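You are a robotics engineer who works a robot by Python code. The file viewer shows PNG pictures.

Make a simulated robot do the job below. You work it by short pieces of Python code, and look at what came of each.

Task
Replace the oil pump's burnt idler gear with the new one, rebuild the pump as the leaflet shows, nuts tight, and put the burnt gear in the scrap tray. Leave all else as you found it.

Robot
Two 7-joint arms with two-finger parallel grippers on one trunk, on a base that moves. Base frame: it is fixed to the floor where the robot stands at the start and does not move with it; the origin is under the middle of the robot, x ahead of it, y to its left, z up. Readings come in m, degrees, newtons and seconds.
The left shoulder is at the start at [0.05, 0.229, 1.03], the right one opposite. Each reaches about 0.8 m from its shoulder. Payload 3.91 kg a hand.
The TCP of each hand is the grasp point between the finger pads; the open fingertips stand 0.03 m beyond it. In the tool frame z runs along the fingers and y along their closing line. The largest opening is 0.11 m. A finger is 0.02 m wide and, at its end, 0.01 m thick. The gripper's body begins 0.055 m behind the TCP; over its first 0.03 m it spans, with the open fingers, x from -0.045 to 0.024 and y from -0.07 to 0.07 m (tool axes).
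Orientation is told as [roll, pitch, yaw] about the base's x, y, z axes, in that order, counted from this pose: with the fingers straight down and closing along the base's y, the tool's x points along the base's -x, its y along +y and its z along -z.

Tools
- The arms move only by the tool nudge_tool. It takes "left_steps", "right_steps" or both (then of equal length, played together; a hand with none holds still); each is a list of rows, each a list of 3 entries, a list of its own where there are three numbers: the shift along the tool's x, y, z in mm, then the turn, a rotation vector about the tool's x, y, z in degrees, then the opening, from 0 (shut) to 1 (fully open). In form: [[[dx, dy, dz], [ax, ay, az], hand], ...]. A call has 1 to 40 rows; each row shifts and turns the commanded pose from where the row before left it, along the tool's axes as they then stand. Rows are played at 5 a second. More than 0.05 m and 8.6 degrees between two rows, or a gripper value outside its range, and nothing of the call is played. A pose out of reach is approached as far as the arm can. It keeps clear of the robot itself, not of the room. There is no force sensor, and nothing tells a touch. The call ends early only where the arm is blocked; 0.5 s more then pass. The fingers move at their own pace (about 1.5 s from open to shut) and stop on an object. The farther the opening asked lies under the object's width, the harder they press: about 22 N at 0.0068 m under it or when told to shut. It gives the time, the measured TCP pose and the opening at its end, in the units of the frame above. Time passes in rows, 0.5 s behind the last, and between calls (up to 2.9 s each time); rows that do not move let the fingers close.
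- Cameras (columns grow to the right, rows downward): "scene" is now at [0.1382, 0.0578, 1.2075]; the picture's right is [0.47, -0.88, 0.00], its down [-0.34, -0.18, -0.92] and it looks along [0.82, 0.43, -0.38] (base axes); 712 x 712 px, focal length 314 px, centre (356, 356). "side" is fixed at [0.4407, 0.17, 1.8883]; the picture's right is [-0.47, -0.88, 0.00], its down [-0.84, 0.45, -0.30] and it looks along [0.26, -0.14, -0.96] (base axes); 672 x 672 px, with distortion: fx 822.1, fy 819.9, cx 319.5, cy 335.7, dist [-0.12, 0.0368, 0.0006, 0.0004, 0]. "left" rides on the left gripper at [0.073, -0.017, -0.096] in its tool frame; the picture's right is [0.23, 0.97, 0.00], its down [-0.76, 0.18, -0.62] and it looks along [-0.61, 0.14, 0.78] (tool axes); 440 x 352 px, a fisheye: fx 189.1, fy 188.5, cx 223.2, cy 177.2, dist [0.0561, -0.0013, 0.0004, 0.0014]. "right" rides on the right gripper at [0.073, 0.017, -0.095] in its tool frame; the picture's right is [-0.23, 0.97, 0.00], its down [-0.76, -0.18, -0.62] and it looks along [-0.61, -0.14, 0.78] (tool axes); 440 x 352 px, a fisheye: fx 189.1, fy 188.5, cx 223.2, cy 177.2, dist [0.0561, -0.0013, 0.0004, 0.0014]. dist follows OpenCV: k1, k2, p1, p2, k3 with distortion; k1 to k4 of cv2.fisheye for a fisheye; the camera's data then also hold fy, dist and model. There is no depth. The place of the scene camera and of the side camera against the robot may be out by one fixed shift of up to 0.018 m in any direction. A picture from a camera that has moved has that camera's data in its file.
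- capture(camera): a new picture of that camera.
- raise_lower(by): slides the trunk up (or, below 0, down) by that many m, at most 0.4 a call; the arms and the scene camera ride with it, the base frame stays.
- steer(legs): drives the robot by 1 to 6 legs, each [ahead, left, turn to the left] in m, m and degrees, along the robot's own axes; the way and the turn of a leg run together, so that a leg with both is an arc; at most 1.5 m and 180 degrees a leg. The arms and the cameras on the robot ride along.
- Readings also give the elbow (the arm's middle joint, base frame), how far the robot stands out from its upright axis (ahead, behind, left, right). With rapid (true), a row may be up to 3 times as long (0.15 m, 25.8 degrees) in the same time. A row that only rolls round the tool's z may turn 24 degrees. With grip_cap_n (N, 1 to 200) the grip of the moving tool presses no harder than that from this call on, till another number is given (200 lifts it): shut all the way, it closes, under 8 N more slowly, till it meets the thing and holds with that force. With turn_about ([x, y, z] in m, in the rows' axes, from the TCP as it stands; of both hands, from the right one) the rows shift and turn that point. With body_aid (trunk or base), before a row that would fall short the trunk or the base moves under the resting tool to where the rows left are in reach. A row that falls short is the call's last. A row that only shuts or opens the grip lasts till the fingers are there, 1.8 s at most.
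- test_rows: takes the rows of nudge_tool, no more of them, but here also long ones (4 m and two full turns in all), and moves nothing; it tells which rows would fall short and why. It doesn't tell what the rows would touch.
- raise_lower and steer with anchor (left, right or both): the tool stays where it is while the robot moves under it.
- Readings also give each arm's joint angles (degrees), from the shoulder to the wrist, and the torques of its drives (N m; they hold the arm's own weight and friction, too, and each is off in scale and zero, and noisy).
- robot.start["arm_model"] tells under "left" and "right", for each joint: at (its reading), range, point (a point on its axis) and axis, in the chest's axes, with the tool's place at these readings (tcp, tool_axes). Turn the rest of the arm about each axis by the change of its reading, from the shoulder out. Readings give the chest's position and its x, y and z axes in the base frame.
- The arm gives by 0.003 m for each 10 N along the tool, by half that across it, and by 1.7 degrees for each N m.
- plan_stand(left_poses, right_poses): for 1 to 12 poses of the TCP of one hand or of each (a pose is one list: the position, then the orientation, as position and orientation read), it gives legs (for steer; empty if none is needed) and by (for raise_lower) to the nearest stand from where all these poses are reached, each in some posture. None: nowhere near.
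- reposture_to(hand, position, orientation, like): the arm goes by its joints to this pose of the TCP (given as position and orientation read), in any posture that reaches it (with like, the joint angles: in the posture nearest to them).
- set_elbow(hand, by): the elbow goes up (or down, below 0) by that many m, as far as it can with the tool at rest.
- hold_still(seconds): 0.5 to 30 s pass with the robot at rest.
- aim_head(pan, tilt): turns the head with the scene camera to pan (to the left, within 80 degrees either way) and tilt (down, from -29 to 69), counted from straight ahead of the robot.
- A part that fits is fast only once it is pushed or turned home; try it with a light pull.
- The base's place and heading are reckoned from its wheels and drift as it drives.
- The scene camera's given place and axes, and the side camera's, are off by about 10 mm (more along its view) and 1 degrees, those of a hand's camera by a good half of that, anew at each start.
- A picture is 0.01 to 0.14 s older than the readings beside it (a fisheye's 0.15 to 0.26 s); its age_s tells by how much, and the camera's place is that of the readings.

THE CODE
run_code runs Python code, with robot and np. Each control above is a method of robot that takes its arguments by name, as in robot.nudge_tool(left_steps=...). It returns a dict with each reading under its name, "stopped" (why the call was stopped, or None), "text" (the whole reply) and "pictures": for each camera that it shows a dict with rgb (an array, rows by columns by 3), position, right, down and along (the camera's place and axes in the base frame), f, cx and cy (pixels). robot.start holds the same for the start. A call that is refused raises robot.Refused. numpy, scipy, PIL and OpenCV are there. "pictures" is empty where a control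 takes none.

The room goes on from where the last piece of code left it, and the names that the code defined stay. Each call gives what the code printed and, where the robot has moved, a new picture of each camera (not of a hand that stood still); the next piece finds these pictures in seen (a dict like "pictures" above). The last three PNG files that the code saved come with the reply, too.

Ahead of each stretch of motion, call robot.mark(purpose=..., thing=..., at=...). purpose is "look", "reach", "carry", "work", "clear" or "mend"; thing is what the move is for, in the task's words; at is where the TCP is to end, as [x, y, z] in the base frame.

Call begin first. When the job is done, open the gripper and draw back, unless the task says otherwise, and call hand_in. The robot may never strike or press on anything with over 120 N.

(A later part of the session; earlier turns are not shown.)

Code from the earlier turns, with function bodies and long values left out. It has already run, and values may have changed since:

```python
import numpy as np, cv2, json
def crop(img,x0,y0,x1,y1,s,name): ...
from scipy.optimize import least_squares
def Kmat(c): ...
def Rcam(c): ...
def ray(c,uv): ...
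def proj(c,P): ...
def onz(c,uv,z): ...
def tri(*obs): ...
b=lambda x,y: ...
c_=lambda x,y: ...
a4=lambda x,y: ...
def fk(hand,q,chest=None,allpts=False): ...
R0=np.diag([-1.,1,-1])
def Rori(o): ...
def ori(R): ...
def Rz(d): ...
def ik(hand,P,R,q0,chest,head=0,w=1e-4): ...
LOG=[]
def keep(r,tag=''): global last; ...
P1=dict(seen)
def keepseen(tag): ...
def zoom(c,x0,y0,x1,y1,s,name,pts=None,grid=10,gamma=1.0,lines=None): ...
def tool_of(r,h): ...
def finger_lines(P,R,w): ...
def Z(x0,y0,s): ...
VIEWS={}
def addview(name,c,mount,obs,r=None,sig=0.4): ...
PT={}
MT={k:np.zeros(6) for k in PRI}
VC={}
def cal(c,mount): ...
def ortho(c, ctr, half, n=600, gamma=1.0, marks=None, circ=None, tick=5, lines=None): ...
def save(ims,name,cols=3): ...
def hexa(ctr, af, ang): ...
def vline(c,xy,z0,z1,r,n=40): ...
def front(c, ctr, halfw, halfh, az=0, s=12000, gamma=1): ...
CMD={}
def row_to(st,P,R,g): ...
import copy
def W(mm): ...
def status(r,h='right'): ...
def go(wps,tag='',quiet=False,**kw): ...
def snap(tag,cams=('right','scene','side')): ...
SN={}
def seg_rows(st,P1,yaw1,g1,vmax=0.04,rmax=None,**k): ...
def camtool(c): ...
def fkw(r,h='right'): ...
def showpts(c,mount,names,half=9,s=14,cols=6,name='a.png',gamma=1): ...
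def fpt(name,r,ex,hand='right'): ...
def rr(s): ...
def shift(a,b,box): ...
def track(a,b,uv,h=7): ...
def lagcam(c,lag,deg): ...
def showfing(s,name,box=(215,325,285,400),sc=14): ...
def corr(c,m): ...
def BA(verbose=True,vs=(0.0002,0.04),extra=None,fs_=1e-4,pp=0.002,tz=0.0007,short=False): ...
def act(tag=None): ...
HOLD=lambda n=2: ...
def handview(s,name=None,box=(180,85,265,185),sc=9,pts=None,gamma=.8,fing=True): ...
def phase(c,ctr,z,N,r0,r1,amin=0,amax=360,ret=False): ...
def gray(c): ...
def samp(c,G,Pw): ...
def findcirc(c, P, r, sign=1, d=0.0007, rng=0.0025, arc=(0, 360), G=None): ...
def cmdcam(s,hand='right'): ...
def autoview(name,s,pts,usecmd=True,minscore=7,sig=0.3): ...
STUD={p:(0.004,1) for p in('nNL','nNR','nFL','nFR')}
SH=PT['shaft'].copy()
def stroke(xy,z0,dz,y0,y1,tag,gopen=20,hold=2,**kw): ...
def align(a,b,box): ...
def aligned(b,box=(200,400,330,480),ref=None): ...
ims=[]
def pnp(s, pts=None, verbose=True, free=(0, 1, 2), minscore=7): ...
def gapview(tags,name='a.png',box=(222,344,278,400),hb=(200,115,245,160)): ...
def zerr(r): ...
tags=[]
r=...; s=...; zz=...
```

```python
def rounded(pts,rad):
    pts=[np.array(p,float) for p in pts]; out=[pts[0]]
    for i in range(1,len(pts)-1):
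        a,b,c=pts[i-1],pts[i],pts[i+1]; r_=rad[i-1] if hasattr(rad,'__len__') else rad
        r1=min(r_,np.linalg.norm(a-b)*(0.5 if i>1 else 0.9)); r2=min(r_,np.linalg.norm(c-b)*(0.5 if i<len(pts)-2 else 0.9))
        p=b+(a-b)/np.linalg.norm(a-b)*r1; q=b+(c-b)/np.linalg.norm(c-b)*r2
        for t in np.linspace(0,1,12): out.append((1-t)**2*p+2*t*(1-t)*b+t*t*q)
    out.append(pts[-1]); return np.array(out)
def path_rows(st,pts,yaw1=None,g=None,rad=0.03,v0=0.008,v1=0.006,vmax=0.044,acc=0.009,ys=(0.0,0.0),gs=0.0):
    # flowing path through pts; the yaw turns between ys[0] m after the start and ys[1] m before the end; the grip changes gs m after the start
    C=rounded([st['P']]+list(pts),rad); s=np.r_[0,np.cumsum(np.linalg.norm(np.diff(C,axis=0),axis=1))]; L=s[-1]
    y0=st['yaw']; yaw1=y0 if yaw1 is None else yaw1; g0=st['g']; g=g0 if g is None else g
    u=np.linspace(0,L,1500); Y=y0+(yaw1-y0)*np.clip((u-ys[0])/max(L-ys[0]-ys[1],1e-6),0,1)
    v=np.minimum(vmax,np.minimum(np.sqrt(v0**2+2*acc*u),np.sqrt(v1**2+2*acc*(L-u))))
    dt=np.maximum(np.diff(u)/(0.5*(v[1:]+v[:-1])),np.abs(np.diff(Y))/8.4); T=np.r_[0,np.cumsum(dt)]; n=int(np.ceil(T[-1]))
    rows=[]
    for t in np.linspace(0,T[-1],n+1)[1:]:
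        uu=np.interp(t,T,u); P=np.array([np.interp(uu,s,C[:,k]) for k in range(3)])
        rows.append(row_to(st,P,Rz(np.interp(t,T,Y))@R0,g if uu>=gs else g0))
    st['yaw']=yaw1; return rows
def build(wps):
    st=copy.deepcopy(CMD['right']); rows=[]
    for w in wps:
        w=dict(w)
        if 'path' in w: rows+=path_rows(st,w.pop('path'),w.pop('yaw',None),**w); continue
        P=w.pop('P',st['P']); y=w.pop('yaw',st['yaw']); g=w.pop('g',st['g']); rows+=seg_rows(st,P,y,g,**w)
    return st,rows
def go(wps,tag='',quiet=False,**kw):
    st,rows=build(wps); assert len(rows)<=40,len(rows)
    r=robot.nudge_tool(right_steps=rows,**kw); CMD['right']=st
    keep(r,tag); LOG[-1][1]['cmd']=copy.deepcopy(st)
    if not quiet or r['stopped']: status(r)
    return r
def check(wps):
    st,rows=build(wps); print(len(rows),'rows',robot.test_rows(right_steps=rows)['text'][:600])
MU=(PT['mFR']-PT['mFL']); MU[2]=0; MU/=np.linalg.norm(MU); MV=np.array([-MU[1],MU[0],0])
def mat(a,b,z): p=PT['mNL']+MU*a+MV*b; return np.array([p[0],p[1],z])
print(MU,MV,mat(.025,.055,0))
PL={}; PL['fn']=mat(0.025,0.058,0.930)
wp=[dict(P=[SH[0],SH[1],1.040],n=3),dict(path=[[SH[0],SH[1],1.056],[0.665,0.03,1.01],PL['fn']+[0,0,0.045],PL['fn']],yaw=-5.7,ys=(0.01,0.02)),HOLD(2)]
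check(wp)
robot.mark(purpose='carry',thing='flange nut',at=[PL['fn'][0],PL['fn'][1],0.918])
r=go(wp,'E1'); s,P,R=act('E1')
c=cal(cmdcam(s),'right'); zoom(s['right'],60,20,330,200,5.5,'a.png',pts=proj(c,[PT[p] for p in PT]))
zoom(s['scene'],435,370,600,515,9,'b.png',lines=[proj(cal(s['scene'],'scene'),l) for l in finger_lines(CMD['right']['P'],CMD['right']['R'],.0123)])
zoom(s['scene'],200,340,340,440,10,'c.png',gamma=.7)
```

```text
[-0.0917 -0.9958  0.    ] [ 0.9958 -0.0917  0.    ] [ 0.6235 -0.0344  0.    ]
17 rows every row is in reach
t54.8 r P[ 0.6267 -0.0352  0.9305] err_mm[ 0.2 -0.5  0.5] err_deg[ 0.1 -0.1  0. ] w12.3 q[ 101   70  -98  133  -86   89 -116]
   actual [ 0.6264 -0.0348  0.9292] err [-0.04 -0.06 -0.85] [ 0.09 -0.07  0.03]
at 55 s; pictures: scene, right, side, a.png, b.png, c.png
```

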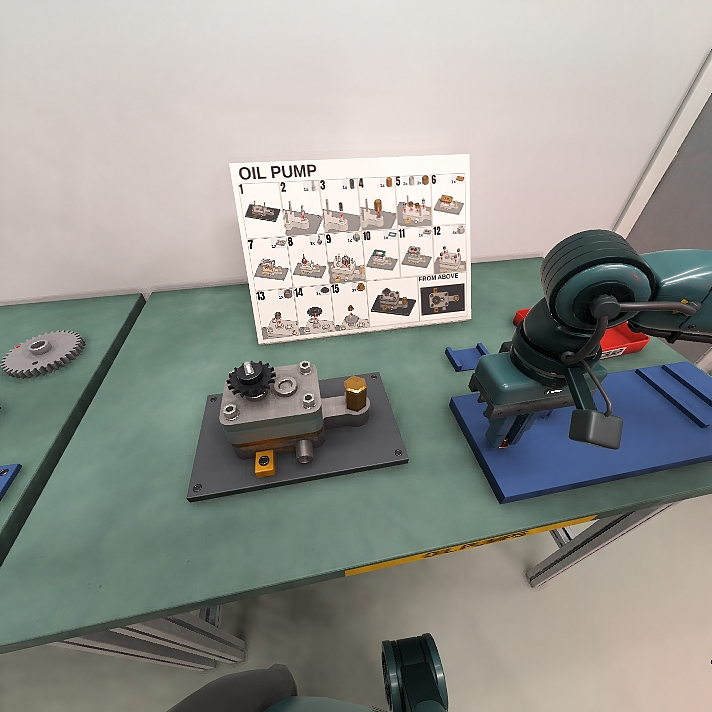

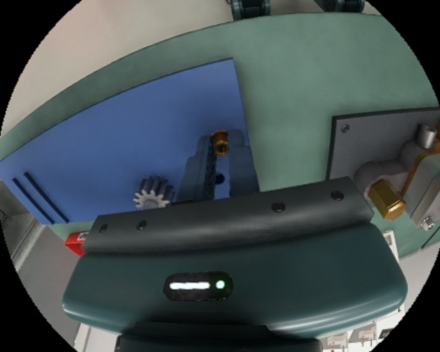

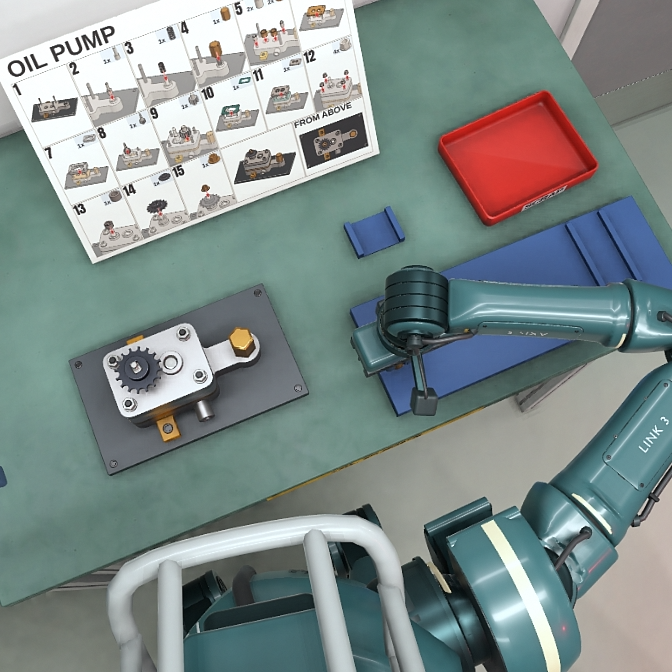

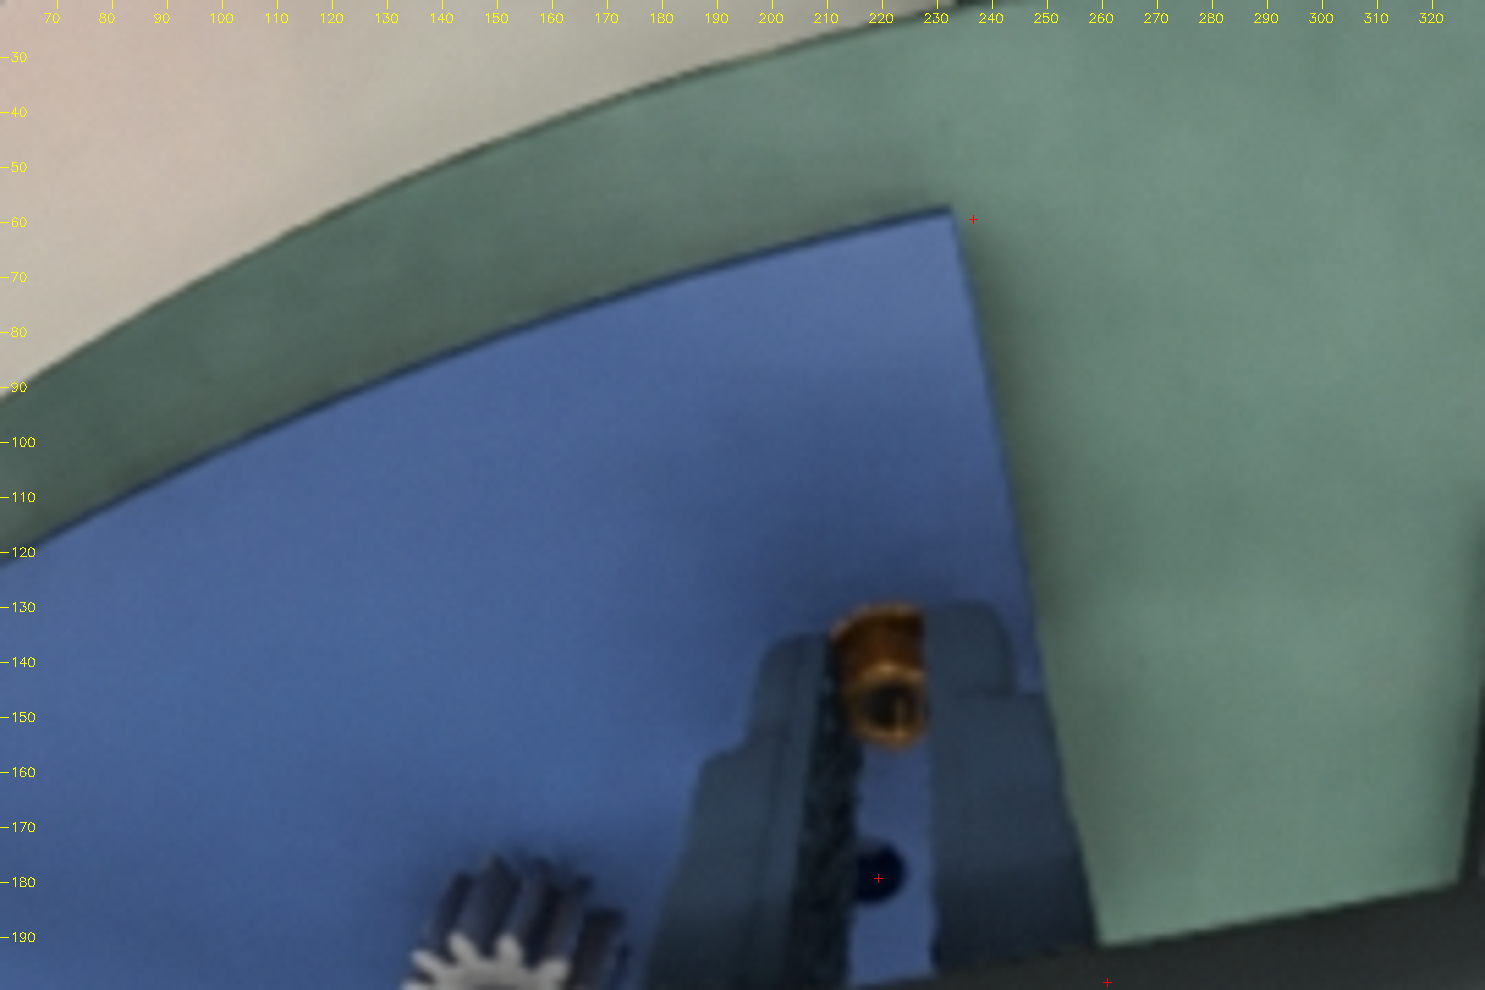

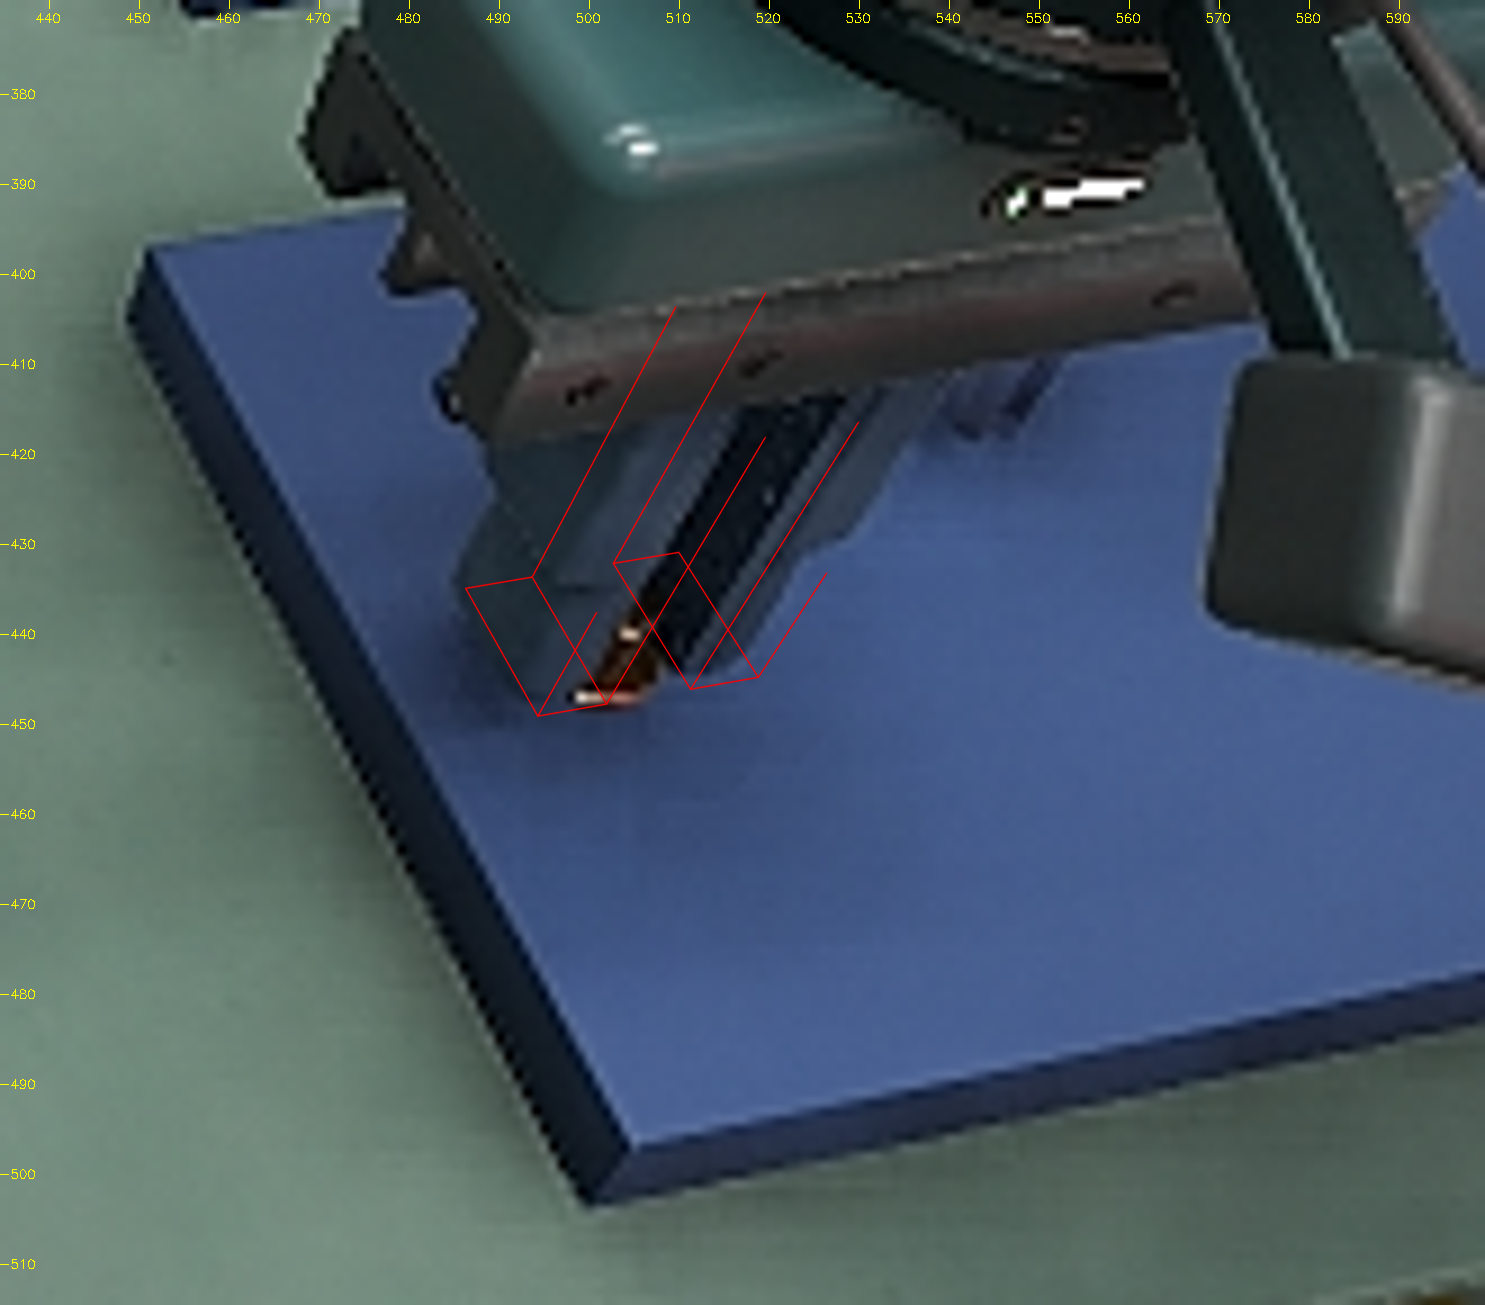

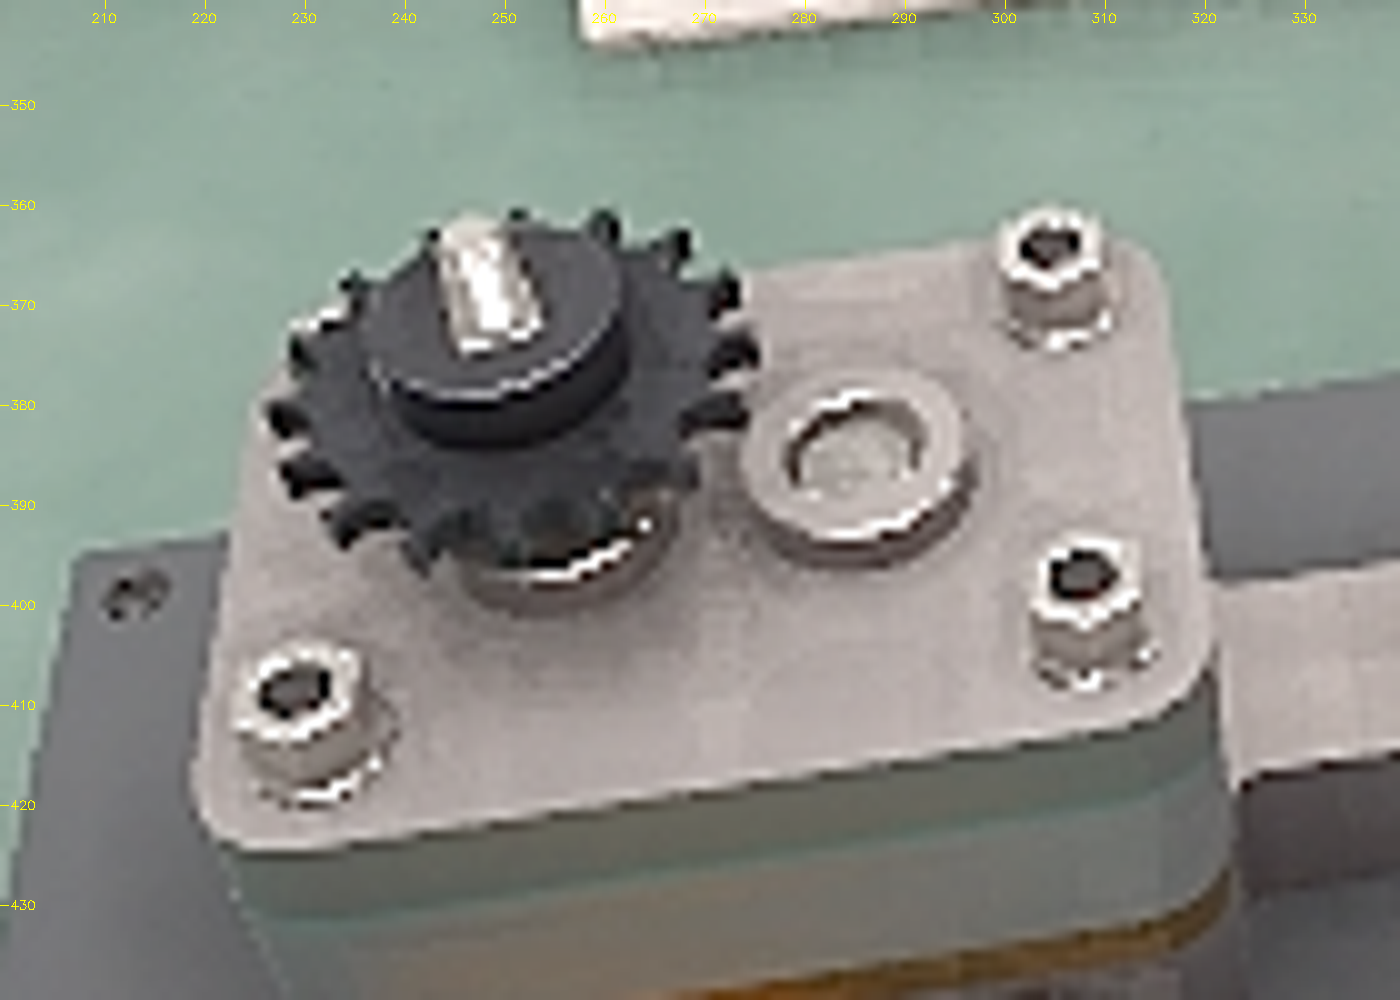

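```python
s=SN['E1']; c0=cmdcam(s)
zoom(s['right'],320,95,440,235,8,'a.png',pts=proj(cal(c0,'right'),[PT[p] for p in PT]))
z=Z(60,20,5.5); addview('E1',c0,'right',{'mNL':z(951,211),'hole':z(872,873)},r=dict(s['r'],camR=c0))
z=Z(435,370,9); addview('scE1',s['scene'],'scene',{'F-n':z(685,670),'mNL':z(634,1145),'mFL':z(148,246)},r=dict(s['r'],camR=c0))
BA(vs=(0.0004,0.12))
```

```text
side0 rms 0.26 {'mNL': [0.8, -0.1]}
scene1 rms 0.28 {}
right1 rms 0.27 {'F-f': [0.2, 1.1]}
left1 rms 0.20 {}
scene0 rms 0.38 {'mFL': [-0.9, 0.1], 'sNL': [0.1, 0.9]}
A1 rms 0.19 {'pFL': [-0.8, -0.1]}
A2 rms 0.26 {'F+n': [-0.9, -0.1]}
A3b rms 0.30 {'F-n': [0.7, -0.4]}
scA2 rms 0.60 {'F-f': [1.0, 0.2]}
scA3 rms 0.16 {}
B1 rms 0.09 {}
B4 rms 0.12 {}
B5 rms 0.15 {}
E1 rms 0.34 {}
scE1 rms 0.37 {}
side [-3.9298 -8.2313 15.1276] [-1.2505  0.1172  0.3544] [-0.      0.0002  0.0002]
scene [  8.8146 -15.6806  15.9419] [-0.7542 -0.0317 -0.3129] [ 0.      0.0004 -0.0086]
scene0 [ 15.0117 -16.3054  17.6384] [-0.9323 -0.593   0.0301] [ 0.     -0.0001 -0.0001]
right [ 1.5767  7.9225 -3.5272] [-0.1023 -0.1726 -0.2272] [-0.     -0.0004 -0.0009]
left [-4.4834  0.5848  4.6363] [0.1482 0.8021 0.2602] [ 0.     -0.0003  0.0001]
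cap [0.7315 0.1242 0.9392] [0.3 0.3 0.9]
clamp [0.6872 0.2516 0.8881] [0.4 0.4 1.2]
clampF [0.7994 0.2409 0.8877] [0.5 0.4 2. ]
gear [ 0.6673 -0.1235  0.9243] [0.7 0.9 1.3]
hole [ 0.6742 -0.0548  0.8804] [0.6 0.6 1.1]
idl [0.7397 0.2098 0.9532] [0.3 0.3 1. ]
mFL [ 0.7162 -0.0192  0.8803] [0.6 0.6 1.1]
mFR [ 0.6768 -0.4332  0.8803] [1.1 1.5 1.1]
mNL [ 0.5697 -0.0057  0.8803] [0.4 0.5 1.1]
nFL [0.773  0.268  0.9584] [0.3 0.3 0.8]
nFR [0.7645 0.1818 0.9583] [0.3 0.3 0.8]
nNL [0.7179 0.2735 0.9584] [0.3 0.3 0.8]
nNR [0.7096 0.1871 0.9584] [0.3 0.2 0.8]
pFL [0.8296 0.3279 0.8719] [0.7 0.6 1.1]
pFR [0.8039 0.0631 0.872 ] [0.8 0.6 1.1]
pNL [0.6738 0.3422 0.872 ] [0.6 0.6 1.1]
pNR [0.6481 0.0777 0.872 ] [0.5 0.5 1.1]
sFL [0.8187 0.3185 0.8727] [0.5 0.5 1. ]
sFR [0.795  0.0743 0.8727] [0.5 0.5 1. ]
sNL [0.6829 0.3316 0.8728] [0.4 0.5 1. ]
sNR [0.6592 0.0872 0.8728] [0.4 0.4 1. ]
shaft [0.7431 0.245  0.9985] [0.3 0.3 0.8]
cost 81.5 [0.0091 0.0301] {'A1': np.float64(2.883430328695476), 'A2': np.float64(1.3123989287199191)} studs [86.8, 86.6, 55.4, 55.2]
at 55 s; pictures: a.png
```

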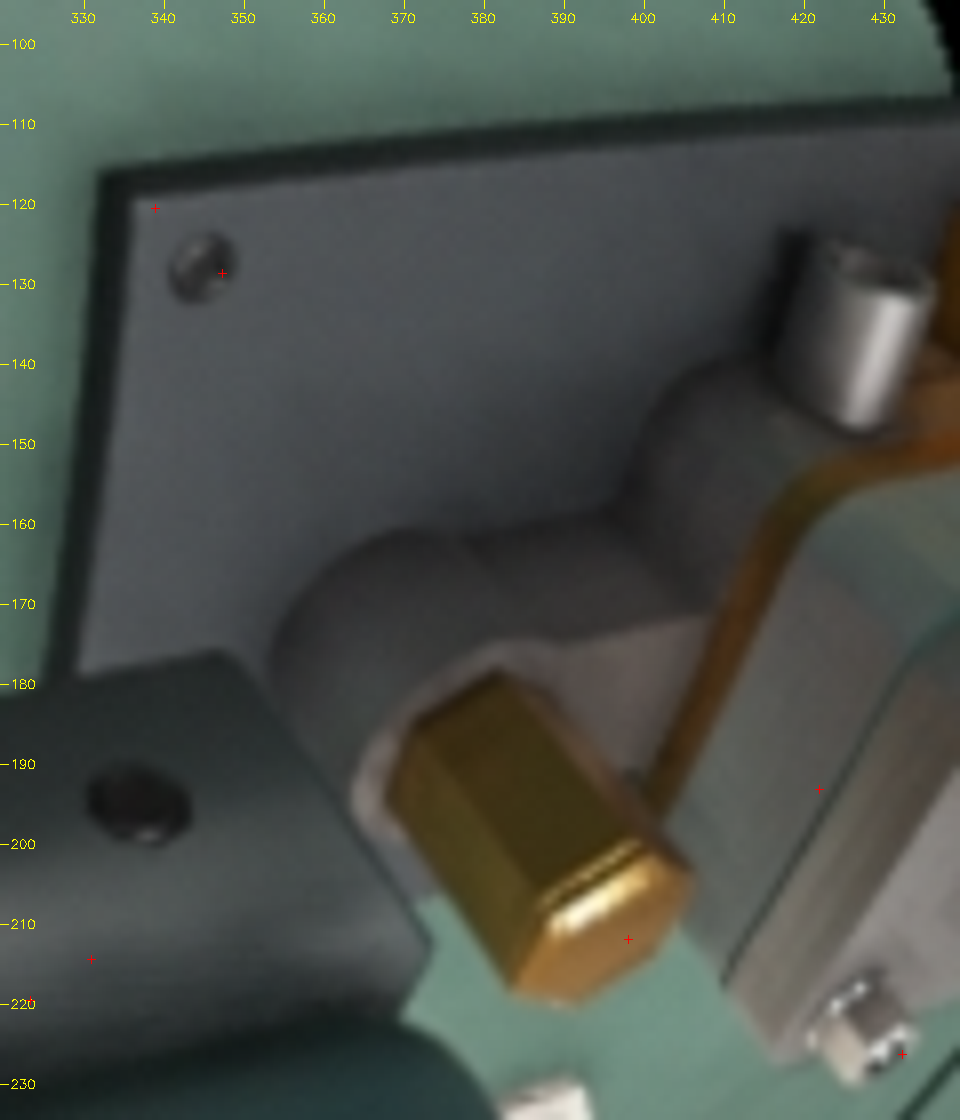

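```python
z=Z(320,95,8); VIEWS['E1']['obs'].update({'sNR':z(203,268),'pNR':z(132,200),'cap':z(603,936),'nNR':z(887,1049)})
BA(vs=(0.0006,0.12),short=True); print('E1',VC['E1'][:3]*1000,np.degrees(VC['E1'][3:]),PT['mNL'])
c=corr(VIEWS['E1']['c'],MT['right']+np.r_[VC['E1'],0,0,0]); print({p:np.round(proj(c,PT[p])[0]-uv,1) for p,uv in VIEWS['E1']['obs'].items()})
sc=cal(SN['E1']['scene'],'scene'); sd=cal(SN['E1']['side'],'side')
save([front(sc,[*SH[:2],0.975],0.035,0.035,az=6,s=10000,gamma=.7),ortho(sd,[*SH[:2],0.985],0.035,700,gamma=.7,circ=[0.013])],'a.png')
```

```text
side [-3.3568 -8.2629 15.6214] [-1.2512  0.0648  0.3533] [-0.      0.      0.0002]
scene [  9.0409 -15.5528  15.9746] [-0.732  -0.0599 -0.3248] [ 0.      0.0007 -0.0085]
scene0 [ 15.9181 -16.1926  18.167 ] [-0.9332 -0.6699 -0.009 ] [ 0.     -0.0002 -0.0002]
right [ 1.3291  7.5762 -3.7369] [-0.3503 -0.0818 -0.3104] [-0.     -0.0006  0.0009]
left [-4.3345  0.4293  4.6562] [0.1374 0.8197 0.2154] [ 0.     -0.0003  0.0001]
hole [ 0.6743 -0.0542  0.881 ] [0.7 0.7 1.1]
nNL [0.718  0.2736 0.9582] [0.4 0.3 0.9]
shaft [0.7432 0.245  0.9983] [0.3 0.3 0.9]
cost 352.7 [0.0091 0.0301] {'A1': np.float64(2.7872807566930393), 'A2': np.float64(1.225063758915148)} studs [87.0, 86.7, 55.4, 55.2]
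E1 [ 0.9009 -0.1479 -0.6905] [-0.0898  0.3067 -0.1284] [ 0.5697 -0.0053  0.8809]
{'mNL': array([0.5, 0.4]), 'hole': array([-1. , -0.2]), 'sNR': array([-0.2,  0.3]), 'pNR': array([0.1, 0.3]), 'cap': array([0.1, 0.1]), 'nNR': array([ 22.3, -31.8])}
at 55 s; pictures: a.png
```

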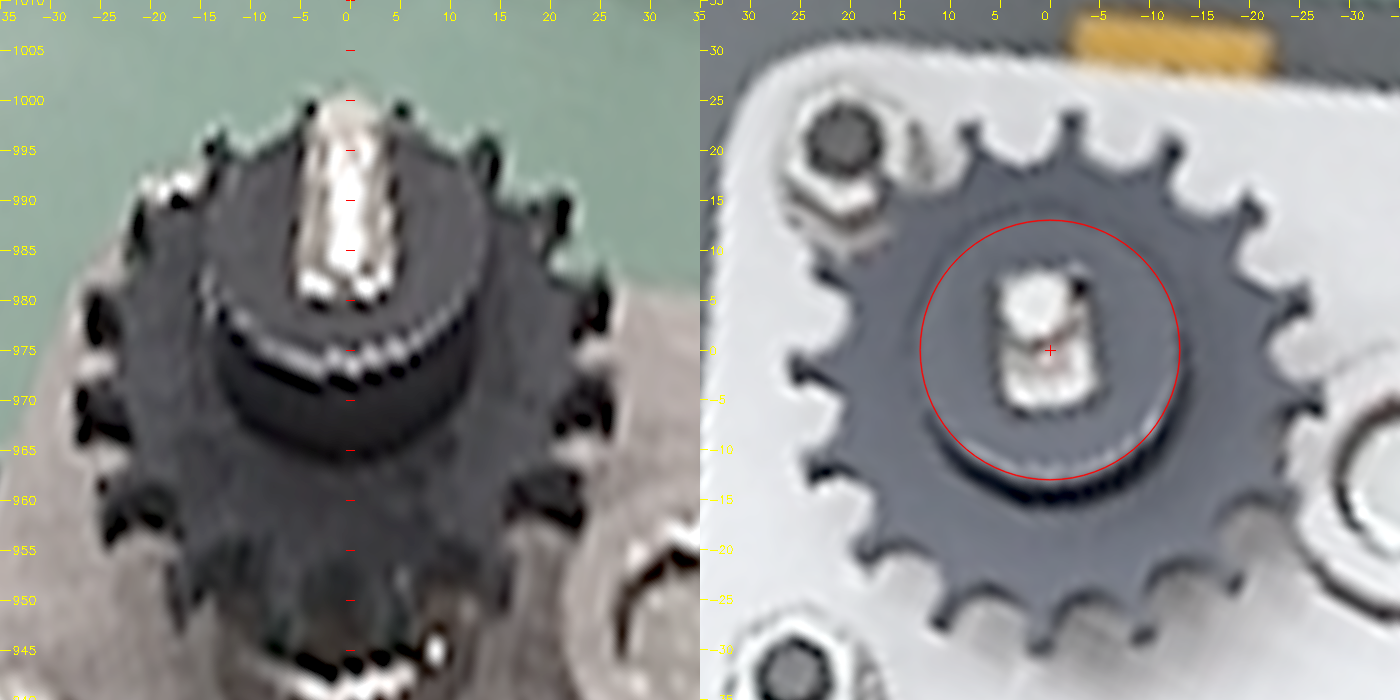

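```python
VIEWS['E1']['obs']['nFR']=VIEWS['E1']['obs'].pop('nNR')
BA(vs=(0.0006,0.12),short=True); print('E1',VC['E1'][:3]*1000,np.degrees(VC['E1'][3:]),PT['mNL'])
PL['fn'][2]=0.9158
r=go([dict(P=PL['fn'],n=4),HOLD(1)],'E2'); print(zerr(r)); s,P,R=act('E2')
save([handview(SN[t],fing=False,box=(195,110,250,165),sc=11,gamma=.6) for t in('E1','E2')],'a.png')
```

```text
side [-3.3882 -7.9975 15.307 ] [-1.2325  0.068   0.3529] [-0.     -0.      0.0002]
scene [  8.9888 -15.495   15.947 ] [-0.7209 -0.0544 -0.3261] [ 0.      0.0005 -0.0086]
scene0 [ 16.0447 -16.1344  17.8918] [-0.9337 -0.6794 -0.0125] [ 0.     -0.0002 -0.0002]
right [ 1.4113  7.7453 -3.6536] [-0.2198 -0.1045 -0.2729] [-0.     -0.0004 -0.0002]
left [-4.2546  0.3559  4.6816] [0.1308 0.8046 0.2091] [ 0.     -0.0003  0.0001]
hole [ 0.6743 -0.0544  0.8809] [0.7 0.7 1.1]
nNL [0.718  0.2735 0.9582] [0.4 0.3 0.9]
shaft [0.7432 0.245  0.9983] [0.3 0.3 0.9]
cost 85.6 [0.0091 0.0301] {'A1': np.float64(2.8327293567383203), 'A2': np.float64(1.284013228259028)} studs [86.9, 86.7, 55.5, 55.3]
E1 [ 1.0171  0.0147 -0.5456] [-0.0217  0.1659  0.0052] [ 0.5697 -0.0053  0.8808]
t55.8 r P[ 0.627  -0.0343  0.9138] err_mm[ 0.5  0.4 -2. ] err_deg[ 0.1 -0.1  0. ] w12.3 q[  99   70  -99  133  -88   87 -116]
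[-2.     -1.6816 -1.1342]
   actual [ 0.6278 -0.0343  0.9141] err [ 1.35  0.43 -1.68] [ 0.1  -0.13  0.01]
at 56 s; pictures: scene, right, side, a.png
```

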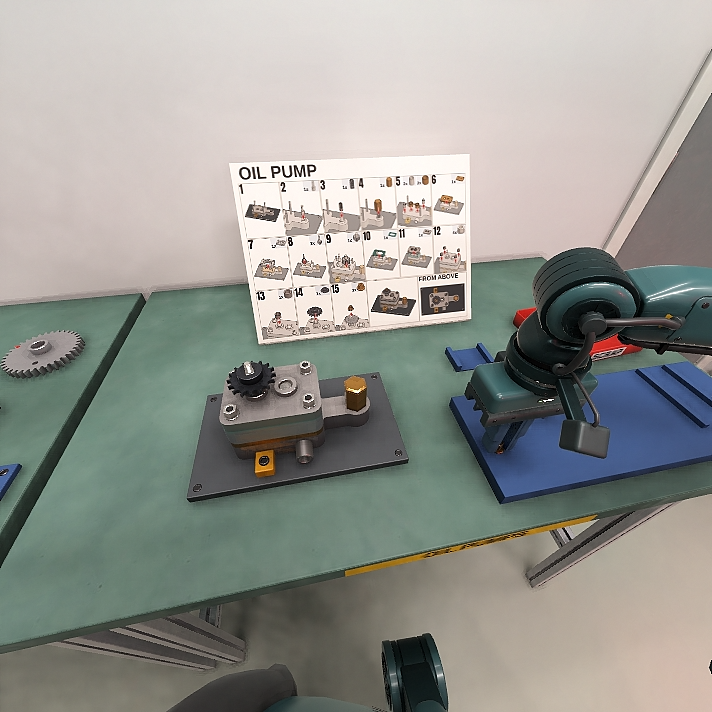

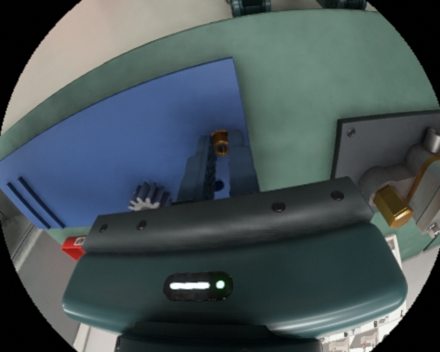

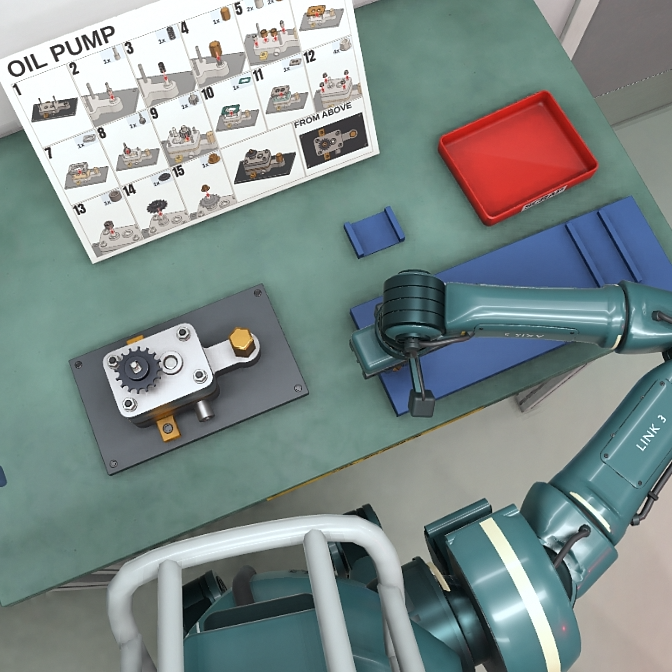

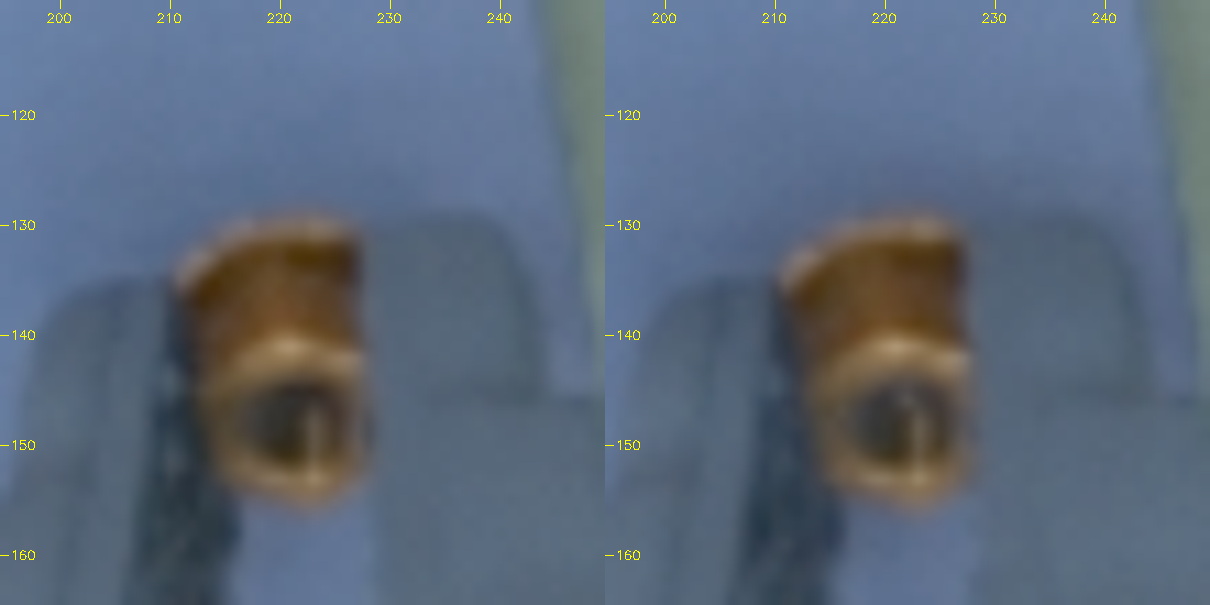

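```python
print(r['right_joint torques'])
PL['fn'][2]=0.9133
r=go([dict(P=PL['fn'],n=1),HOLD(1)],'E3'); print(zerr(r),r['right_joint torques']); s,P,R=act('E3')
save([handview(SN[t],fing=False,box=(195,110,250,165),sc=11,gamma=.6) for t in('E2','E3')],'a.png')
print(align(SN['E2']['right'],SN['E3']['right'],(330,105,420,170)),align(SN['E1']['right'],SN['E2']['right'],(325,100,370,150)))
```

```text
[5.74, 0.02, 4.96, 0.0, 0.13, 0.05, -0.03]
t56.3 r P[ 0.627  -0.0343  0.9137] err_mm[0.5 0.4 0.4] err_deg[ 0.1 -0.2  0. ] w12.3 q[  99   70  -99  133  -89   87 -116]
[0.4    0.2799 1.1566] [4.21, -0.21, 4.01, 0.1, 0.01, -0.02, 0.07]
   actual [ 0.628  -0.0336  0.9136] err [1.55 1.1  0.28] [ 0.09 -0.33  0.16]
[1.1242 1.0003] [5.2089 3.3409]
at 56 s; pictures: scene, side, a.png
```

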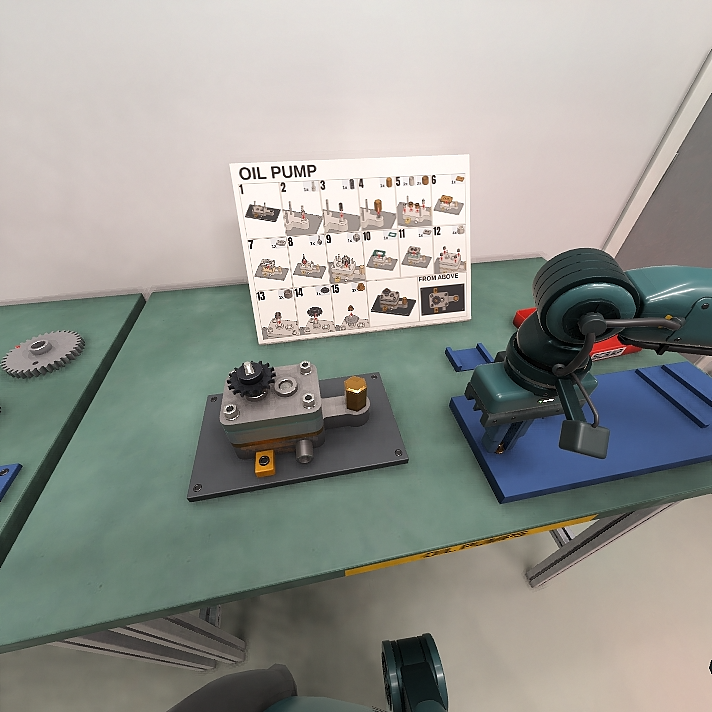

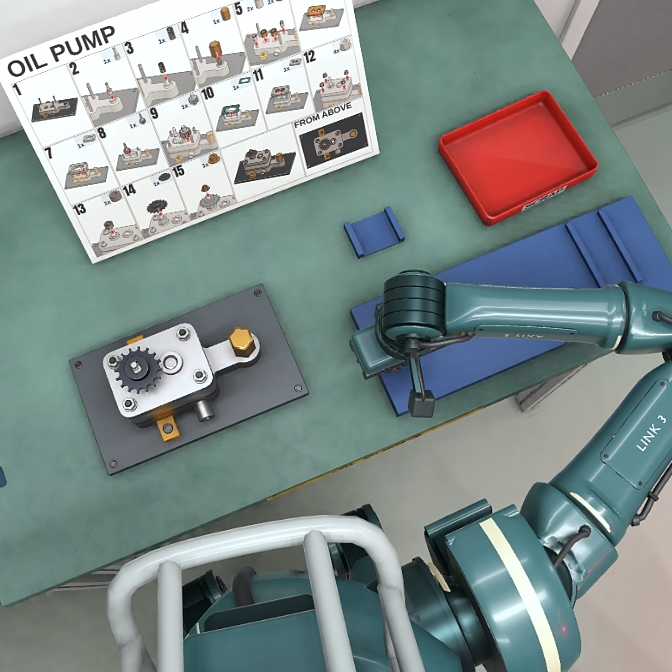

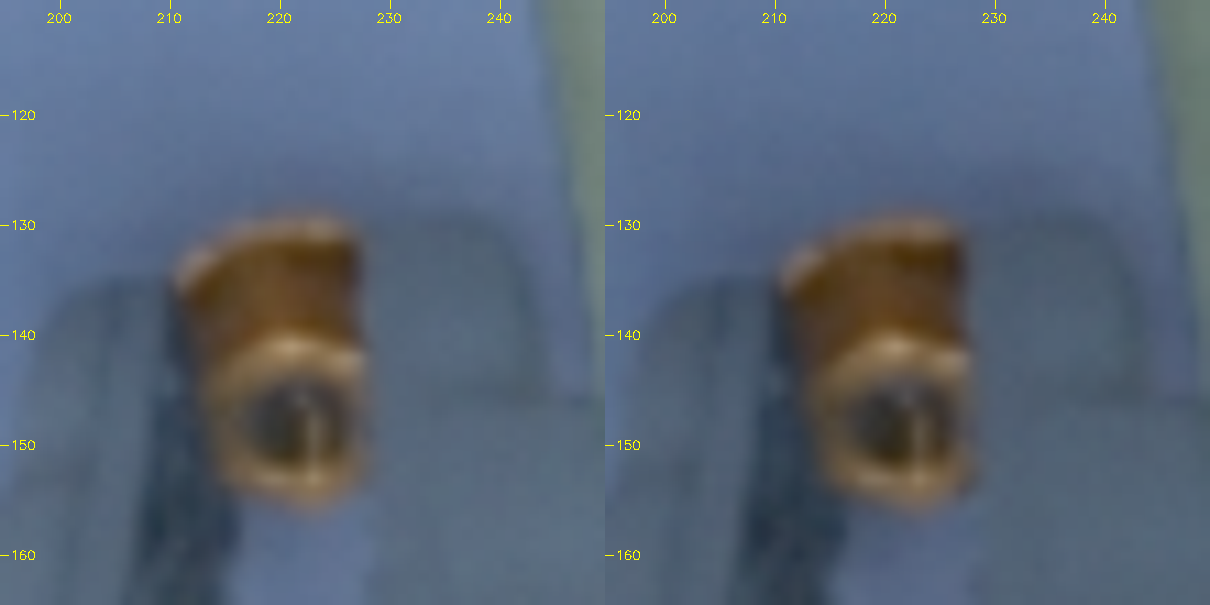

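```python
PL['fn'][2]=0.9152; PY={'fn':-5.7}; SH=PT['shaft'].copy()
robot.mark(purpose='clear',thing='flange nut',at=[PL['fn'][0],PL['fn'][1],0.95])
r=go([dict(P=PL['fn'],g=W(13.5),n=1),dict(g=W(24),n=1),HOLD(1)],'E4'); snap('E4')
robot.mark(purpose='reach',thing='sprocket',at=[SH[0],SH[1],1.0088])
r=go([dict(path=[PL['fn']+[0,0,0.05],[0.665,0.04,1.02],[SH[0],SH[1],1.055],[SH[0],SH[1],1.0088]],g=W(37),gs=0.02,v1=0.004),HOLD(2)],'F1'); s,P,R=act('F1'); pnp(s)
def hc(s): return cal(cmdcam(s),'right')
def sc_(s):
    return cal(s['scene'],'scene')
def handview(s,name=None,box=(180,85,265,185),sc=9,pts=None,gamma=.8,fing=True,lines=None):
    c=hc(s); st=s['cmd']['right']
    L=[proj(c,l) for l in finger_lines(st['P'],st['R'],s['r']['right_gripper_width'])] if fing else []
    L+=[proj(c,l) for l in (lines or [])]
    return zoom(c,*box,sc,name,lines=L,pts=None if pts is None else proj(c,pts),gamma=gamma)
def circ(P,r,z=None,n=48): return np.array([[P[0]+r*np.cos(a),P[1]+r*np.sin(a),P[2] if z is None else z] for a in np.linspace(0,2*np.pi,n)])
handview(s,'a.png',box=(170,95,275,180),sc=12,gamma=.55,fing=False,lines=[circ(SH,.013,.9848),circ(SH,.0265,.9765)],pts=[SH])
zoom(s['scene'],215,335,290,410,12,'b.png',gamma=.6)
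zoom(s['scene'],470,400,560,480,10,'c.png',gamma=.8)
```

```text
t57.0 r P[ 0.626  -0.0355  0.9144] err_mm[-0.5 -0.8 -0.8] err_deg[ 0.1 -0.2  0. ] w24.2 q[  99   70  -99  133  -89   87 -116]
t60.1 r P[0.7449 0.2464 1.0083] err_mm[ 1.7  1.4 -0.5] err_deg[ 0.1 -0.2  0. ] w37.3 q[ 107    9  -93   89  -73   90 -100]
   actual [0.7446 0.2458 1.0084] err [ 1.37  0.79 -0.42] [ 0.01 -0.14  0.1 ]
   pnp ['nNL', 'nNR'] [ 0.76 -0.43  0.91] rms 0.23
at 60 s; pictures: scene, right, side, a.png, b.png, c.png
```

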